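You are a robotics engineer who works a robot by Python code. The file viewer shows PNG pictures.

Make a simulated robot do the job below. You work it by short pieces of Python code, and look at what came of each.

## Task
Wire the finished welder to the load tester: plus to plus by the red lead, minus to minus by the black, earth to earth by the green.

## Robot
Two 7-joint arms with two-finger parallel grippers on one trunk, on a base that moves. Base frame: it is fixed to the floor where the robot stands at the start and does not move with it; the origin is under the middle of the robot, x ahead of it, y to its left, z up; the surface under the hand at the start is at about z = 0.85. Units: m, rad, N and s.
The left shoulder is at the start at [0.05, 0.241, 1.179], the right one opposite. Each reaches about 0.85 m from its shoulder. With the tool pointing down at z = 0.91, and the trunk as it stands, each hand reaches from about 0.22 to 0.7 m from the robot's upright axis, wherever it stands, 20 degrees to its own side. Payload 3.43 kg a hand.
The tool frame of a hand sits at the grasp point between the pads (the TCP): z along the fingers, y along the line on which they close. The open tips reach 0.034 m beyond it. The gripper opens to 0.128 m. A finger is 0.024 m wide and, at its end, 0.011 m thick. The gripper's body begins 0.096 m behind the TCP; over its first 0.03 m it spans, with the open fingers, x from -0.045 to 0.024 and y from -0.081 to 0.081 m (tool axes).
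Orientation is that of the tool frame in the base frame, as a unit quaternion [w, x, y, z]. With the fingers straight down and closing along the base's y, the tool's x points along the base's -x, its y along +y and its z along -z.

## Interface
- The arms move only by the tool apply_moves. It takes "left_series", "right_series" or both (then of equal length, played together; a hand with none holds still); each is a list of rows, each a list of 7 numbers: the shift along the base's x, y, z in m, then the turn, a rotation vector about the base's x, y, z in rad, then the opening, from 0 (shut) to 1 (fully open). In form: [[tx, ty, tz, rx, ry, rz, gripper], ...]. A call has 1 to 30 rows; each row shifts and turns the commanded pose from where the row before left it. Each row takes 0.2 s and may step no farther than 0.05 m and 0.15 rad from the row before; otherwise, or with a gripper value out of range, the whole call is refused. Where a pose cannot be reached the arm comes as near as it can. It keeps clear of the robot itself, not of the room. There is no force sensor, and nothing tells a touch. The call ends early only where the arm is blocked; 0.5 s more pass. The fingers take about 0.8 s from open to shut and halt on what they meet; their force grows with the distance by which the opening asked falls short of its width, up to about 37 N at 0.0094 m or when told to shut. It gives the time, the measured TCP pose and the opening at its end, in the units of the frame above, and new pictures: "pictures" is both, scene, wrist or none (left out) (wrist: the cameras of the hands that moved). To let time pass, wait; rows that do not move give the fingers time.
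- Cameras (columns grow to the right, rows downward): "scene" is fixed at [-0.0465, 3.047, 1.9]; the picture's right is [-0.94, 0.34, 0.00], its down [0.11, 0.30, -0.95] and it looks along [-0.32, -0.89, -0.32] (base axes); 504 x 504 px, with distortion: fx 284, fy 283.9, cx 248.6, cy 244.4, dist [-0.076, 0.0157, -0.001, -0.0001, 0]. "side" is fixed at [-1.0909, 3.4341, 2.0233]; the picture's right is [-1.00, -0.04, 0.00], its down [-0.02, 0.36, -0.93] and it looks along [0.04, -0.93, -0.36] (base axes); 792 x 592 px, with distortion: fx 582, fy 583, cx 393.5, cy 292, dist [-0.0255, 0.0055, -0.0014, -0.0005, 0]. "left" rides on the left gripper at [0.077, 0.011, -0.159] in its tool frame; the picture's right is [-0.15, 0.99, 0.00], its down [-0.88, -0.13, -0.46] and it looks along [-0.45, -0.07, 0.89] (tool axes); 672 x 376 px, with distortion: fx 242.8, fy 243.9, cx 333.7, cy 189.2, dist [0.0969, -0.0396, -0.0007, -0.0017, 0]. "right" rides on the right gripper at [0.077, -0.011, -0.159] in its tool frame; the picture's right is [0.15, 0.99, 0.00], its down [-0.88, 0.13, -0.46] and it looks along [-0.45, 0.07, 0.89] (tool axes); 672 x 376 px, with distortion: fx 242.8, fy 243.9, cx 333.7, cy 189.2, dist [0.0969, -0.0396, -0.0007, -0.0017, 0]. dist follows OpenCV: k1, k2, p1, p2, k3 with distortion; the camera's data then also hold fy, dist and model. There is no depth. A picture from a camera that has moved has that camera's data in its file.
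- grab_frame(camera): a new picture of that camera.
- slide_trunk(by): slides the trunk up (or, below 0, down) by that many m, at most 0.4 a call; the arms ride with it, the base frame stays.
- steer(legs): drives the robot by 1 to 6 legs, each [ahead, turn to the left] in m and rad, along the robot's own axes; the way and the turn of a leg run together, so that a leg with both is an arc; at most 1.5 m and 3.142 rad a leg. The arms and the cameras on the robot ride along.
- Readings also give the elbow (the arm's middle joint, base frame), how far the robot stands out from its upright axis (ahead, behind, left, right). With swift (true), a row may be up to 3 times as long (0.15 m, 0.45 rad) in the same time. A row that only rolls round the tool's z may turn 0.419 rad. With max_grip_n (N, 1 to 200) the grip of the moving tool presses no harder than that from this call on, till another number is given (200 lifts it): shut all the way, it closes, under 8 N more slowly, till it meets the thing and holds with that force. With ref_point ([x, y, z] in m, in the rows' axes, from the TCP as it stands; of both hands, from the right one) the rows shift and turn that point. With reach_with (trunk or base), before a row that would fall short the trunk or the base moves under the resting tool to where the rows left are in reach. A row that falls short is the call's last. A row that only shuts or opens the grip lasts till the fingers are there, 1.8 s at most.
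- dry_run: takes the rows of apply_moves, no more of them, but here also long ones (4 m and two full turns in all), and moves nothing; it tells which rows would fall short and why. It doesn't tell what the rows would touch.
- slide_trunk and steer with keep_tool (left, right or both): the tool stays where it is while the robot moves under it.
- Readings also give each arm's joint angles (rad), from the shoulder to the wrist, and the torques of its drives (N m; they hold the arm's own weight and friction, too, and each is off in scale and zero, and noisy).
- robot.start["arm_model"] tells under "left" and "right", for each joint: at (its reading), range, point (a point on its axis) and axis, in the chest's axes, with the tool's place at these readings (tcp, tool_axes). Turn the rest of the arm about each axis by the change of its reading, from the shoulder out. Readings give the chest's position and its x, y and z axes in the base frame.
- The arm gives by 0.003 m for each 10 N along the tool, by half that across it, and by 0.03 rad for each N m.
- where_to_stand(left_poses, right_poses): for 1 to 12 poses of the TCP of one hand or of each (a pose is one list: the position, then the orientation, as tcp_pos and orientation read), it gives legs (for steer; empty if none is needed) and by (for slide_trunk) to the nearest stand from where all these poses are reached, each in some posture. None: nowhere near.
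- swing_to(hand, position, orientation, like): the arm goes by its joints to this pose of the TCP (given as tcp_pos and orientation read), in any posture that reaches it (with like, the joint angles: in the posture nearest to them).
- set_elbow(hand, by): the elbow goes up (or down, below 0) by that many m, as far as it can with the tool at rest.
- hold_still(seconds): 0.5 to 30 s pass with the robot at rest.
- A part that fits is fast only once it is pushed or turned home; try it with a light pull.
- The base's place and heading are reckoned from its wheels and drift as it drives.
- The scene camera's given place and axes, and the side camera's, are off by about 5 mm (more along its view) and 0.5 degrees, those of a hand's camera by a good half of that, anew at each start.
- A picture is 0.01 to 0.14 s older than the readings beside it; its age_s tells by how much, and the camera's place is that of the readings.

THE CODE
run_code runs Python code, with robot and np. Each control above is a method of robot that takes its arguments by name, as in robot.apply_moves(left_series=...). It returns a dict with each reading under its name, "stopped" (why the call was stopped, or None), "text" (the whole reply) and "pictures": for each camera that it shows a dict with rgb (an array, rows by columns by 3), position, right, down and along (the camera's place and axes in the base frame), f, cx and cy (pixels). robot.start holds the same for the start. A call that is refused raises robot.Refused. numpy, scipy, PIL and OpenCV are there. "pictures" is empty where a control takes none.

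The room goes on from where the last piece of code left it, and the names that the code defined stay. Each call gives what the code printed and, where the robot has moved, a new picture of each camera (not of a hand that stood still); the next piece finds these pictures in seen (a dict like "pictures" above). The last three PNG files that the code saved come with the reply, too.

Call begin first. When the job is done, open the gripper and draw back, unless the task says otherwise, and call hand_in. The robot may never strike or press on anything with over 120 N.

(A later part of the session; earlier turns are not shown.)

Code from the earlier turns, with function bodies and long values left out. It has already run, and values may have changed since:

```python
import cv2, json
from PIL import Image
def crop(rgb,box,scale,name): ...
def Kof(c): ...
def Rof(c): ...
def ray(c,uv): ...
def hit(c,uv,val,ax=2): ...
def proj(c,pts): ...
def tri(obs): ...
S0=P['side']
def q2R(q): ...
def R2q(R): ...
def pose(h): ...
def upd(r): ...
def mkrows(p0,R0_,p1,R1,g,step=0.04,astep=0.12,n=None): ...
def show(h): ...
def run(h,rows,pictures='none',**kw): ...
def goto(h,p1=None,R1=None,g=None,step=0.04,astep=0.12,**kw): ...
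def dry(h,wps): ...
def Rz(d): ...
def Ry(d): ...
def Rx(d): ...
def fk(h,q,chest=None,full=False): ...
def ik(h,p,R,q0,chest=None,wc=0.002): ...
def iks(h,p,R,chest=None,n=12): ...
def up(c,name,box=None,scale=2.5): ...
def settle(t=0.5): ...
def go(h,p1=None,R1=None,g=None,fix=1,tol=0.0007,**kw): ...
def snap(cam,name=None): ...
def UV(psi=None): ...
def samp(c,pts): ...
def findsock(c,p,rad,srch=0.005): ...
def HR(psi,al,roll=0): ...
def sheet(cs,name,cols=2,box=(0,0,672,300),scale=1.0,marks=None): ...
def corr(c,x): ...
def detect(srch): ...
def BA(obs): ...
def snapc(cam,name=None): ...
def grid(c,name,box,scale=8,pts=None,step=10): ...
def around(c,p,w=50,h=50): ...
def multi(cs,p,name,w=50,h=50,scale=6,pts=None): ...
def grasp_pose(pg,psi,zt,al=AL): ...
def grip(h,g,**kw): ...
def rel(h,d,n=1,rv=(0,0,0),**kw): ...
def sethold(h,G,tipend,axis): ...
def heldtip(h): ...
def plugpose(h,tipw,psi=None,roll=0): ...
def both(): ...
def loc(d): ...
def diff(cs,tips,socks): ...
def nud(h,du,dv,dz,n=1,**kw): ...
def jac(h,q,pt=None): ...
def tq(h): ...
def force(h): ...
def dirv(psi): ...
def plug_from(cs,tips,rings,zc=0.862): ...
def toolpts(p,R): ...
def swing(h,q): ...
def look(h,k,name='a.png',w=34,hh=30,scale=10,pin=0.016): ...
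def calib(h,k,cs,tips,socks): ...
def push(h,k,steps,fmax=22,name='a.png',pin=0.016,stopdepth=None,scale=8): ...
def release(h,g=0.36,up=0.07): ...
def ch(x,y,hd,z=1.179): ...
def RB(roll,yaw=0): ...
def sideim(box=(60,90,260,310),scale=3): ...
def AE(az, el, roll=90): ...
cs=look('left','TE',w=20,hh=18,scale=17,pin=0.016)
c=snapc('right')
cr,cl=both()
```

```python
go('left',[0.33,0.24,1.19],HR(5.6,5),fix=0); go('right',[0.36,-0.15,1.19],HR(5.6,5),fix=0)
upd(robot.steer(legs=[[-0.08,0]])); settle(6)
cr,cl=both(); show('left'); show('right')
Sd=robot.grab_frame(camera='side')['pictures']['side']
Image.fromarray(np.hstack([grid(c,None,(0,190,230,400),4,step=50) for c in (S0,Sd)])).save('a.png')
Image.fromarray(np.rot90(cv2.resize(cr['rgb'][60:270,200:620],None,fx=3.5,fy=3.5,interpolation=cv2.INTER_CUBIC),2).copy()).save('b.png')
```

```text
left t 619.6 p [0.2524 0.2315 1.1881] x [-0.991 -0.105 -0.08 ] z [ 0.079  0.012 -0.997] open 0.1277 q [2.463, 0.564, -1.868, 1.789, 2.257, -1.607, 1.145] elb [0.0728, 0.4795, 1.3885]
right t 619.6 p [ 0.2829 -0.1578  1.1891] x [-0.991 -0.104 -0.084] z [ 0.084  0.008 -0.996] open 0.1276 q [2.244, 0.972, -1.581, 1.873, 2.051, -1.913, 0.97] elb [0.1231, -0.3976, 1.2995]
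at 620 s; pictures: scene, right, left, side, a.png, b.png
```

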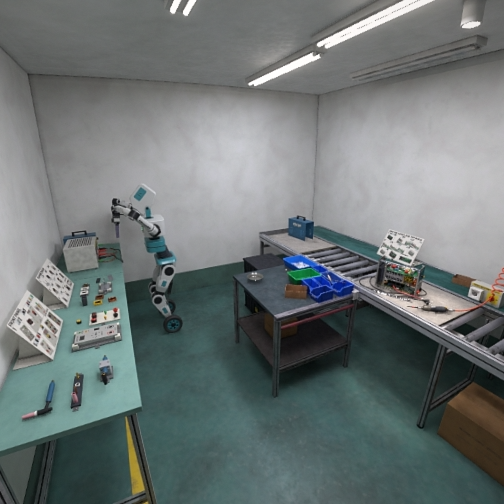

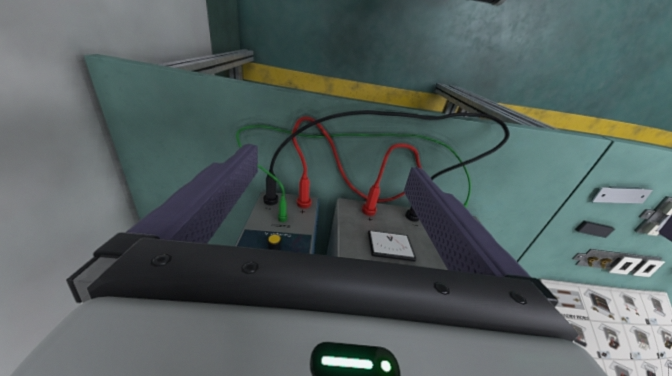

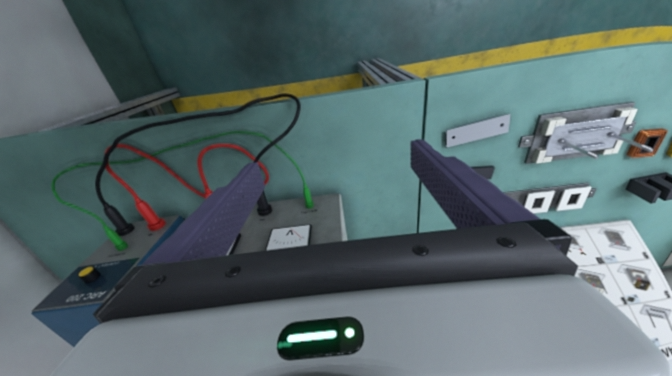

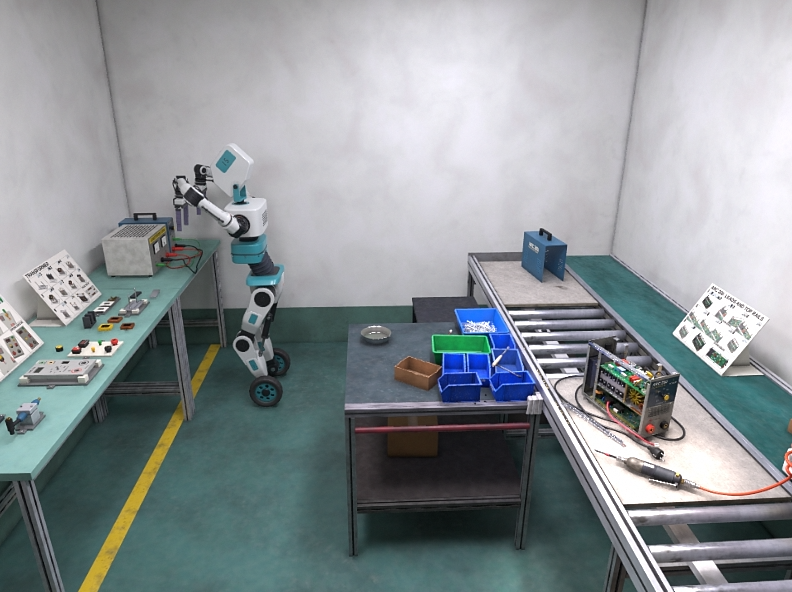

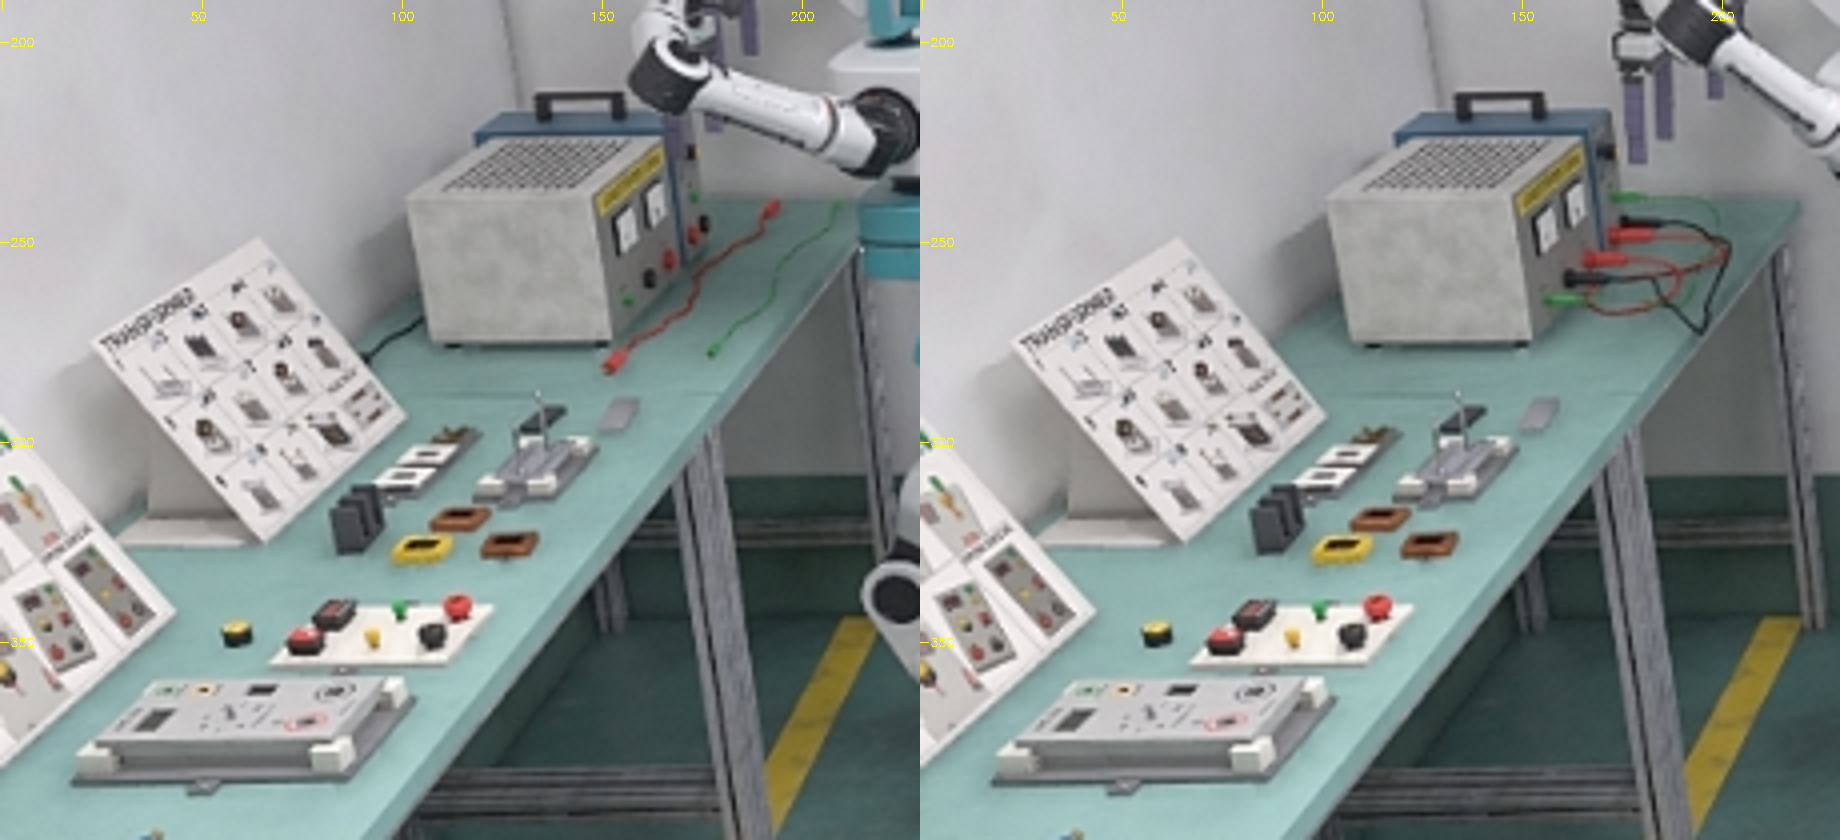

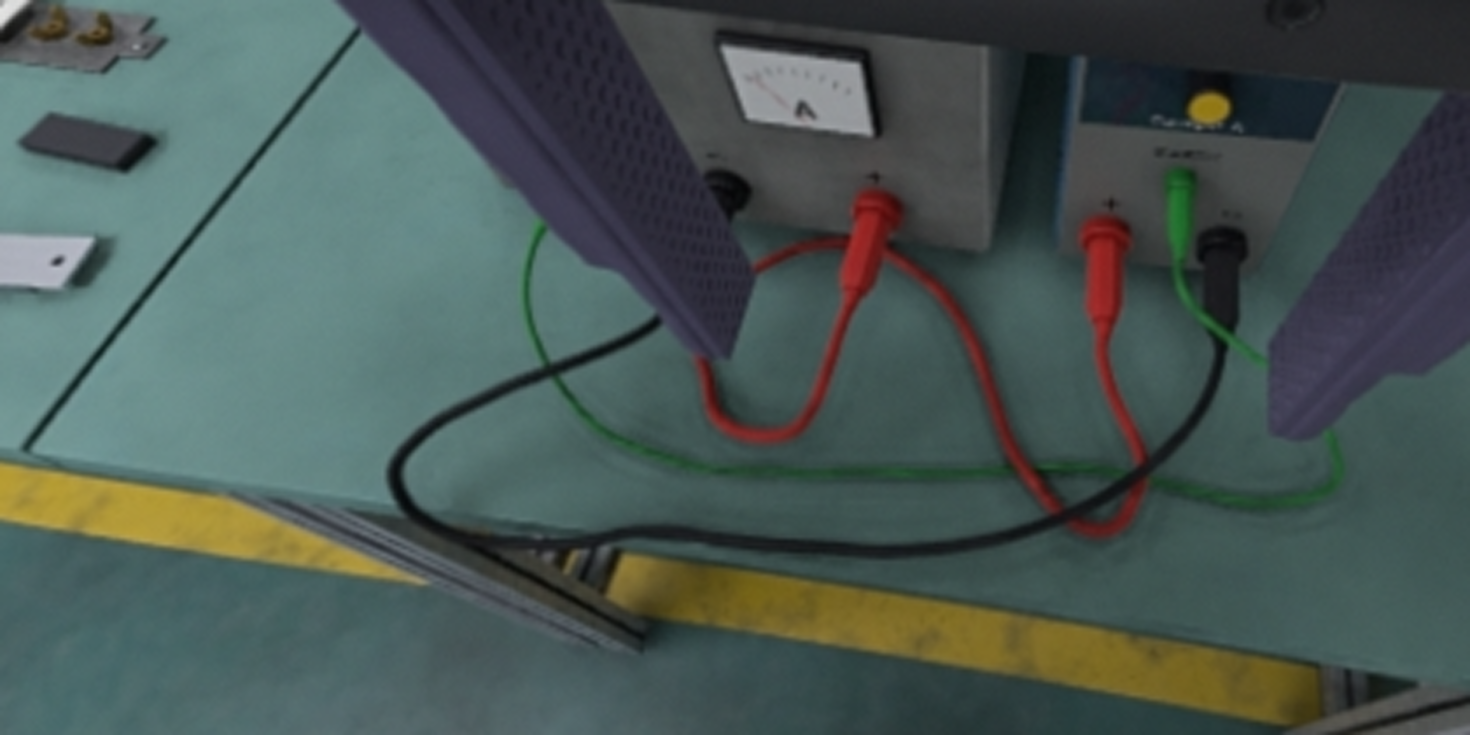

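Request:
hand_in()

```text
Handed in.
```

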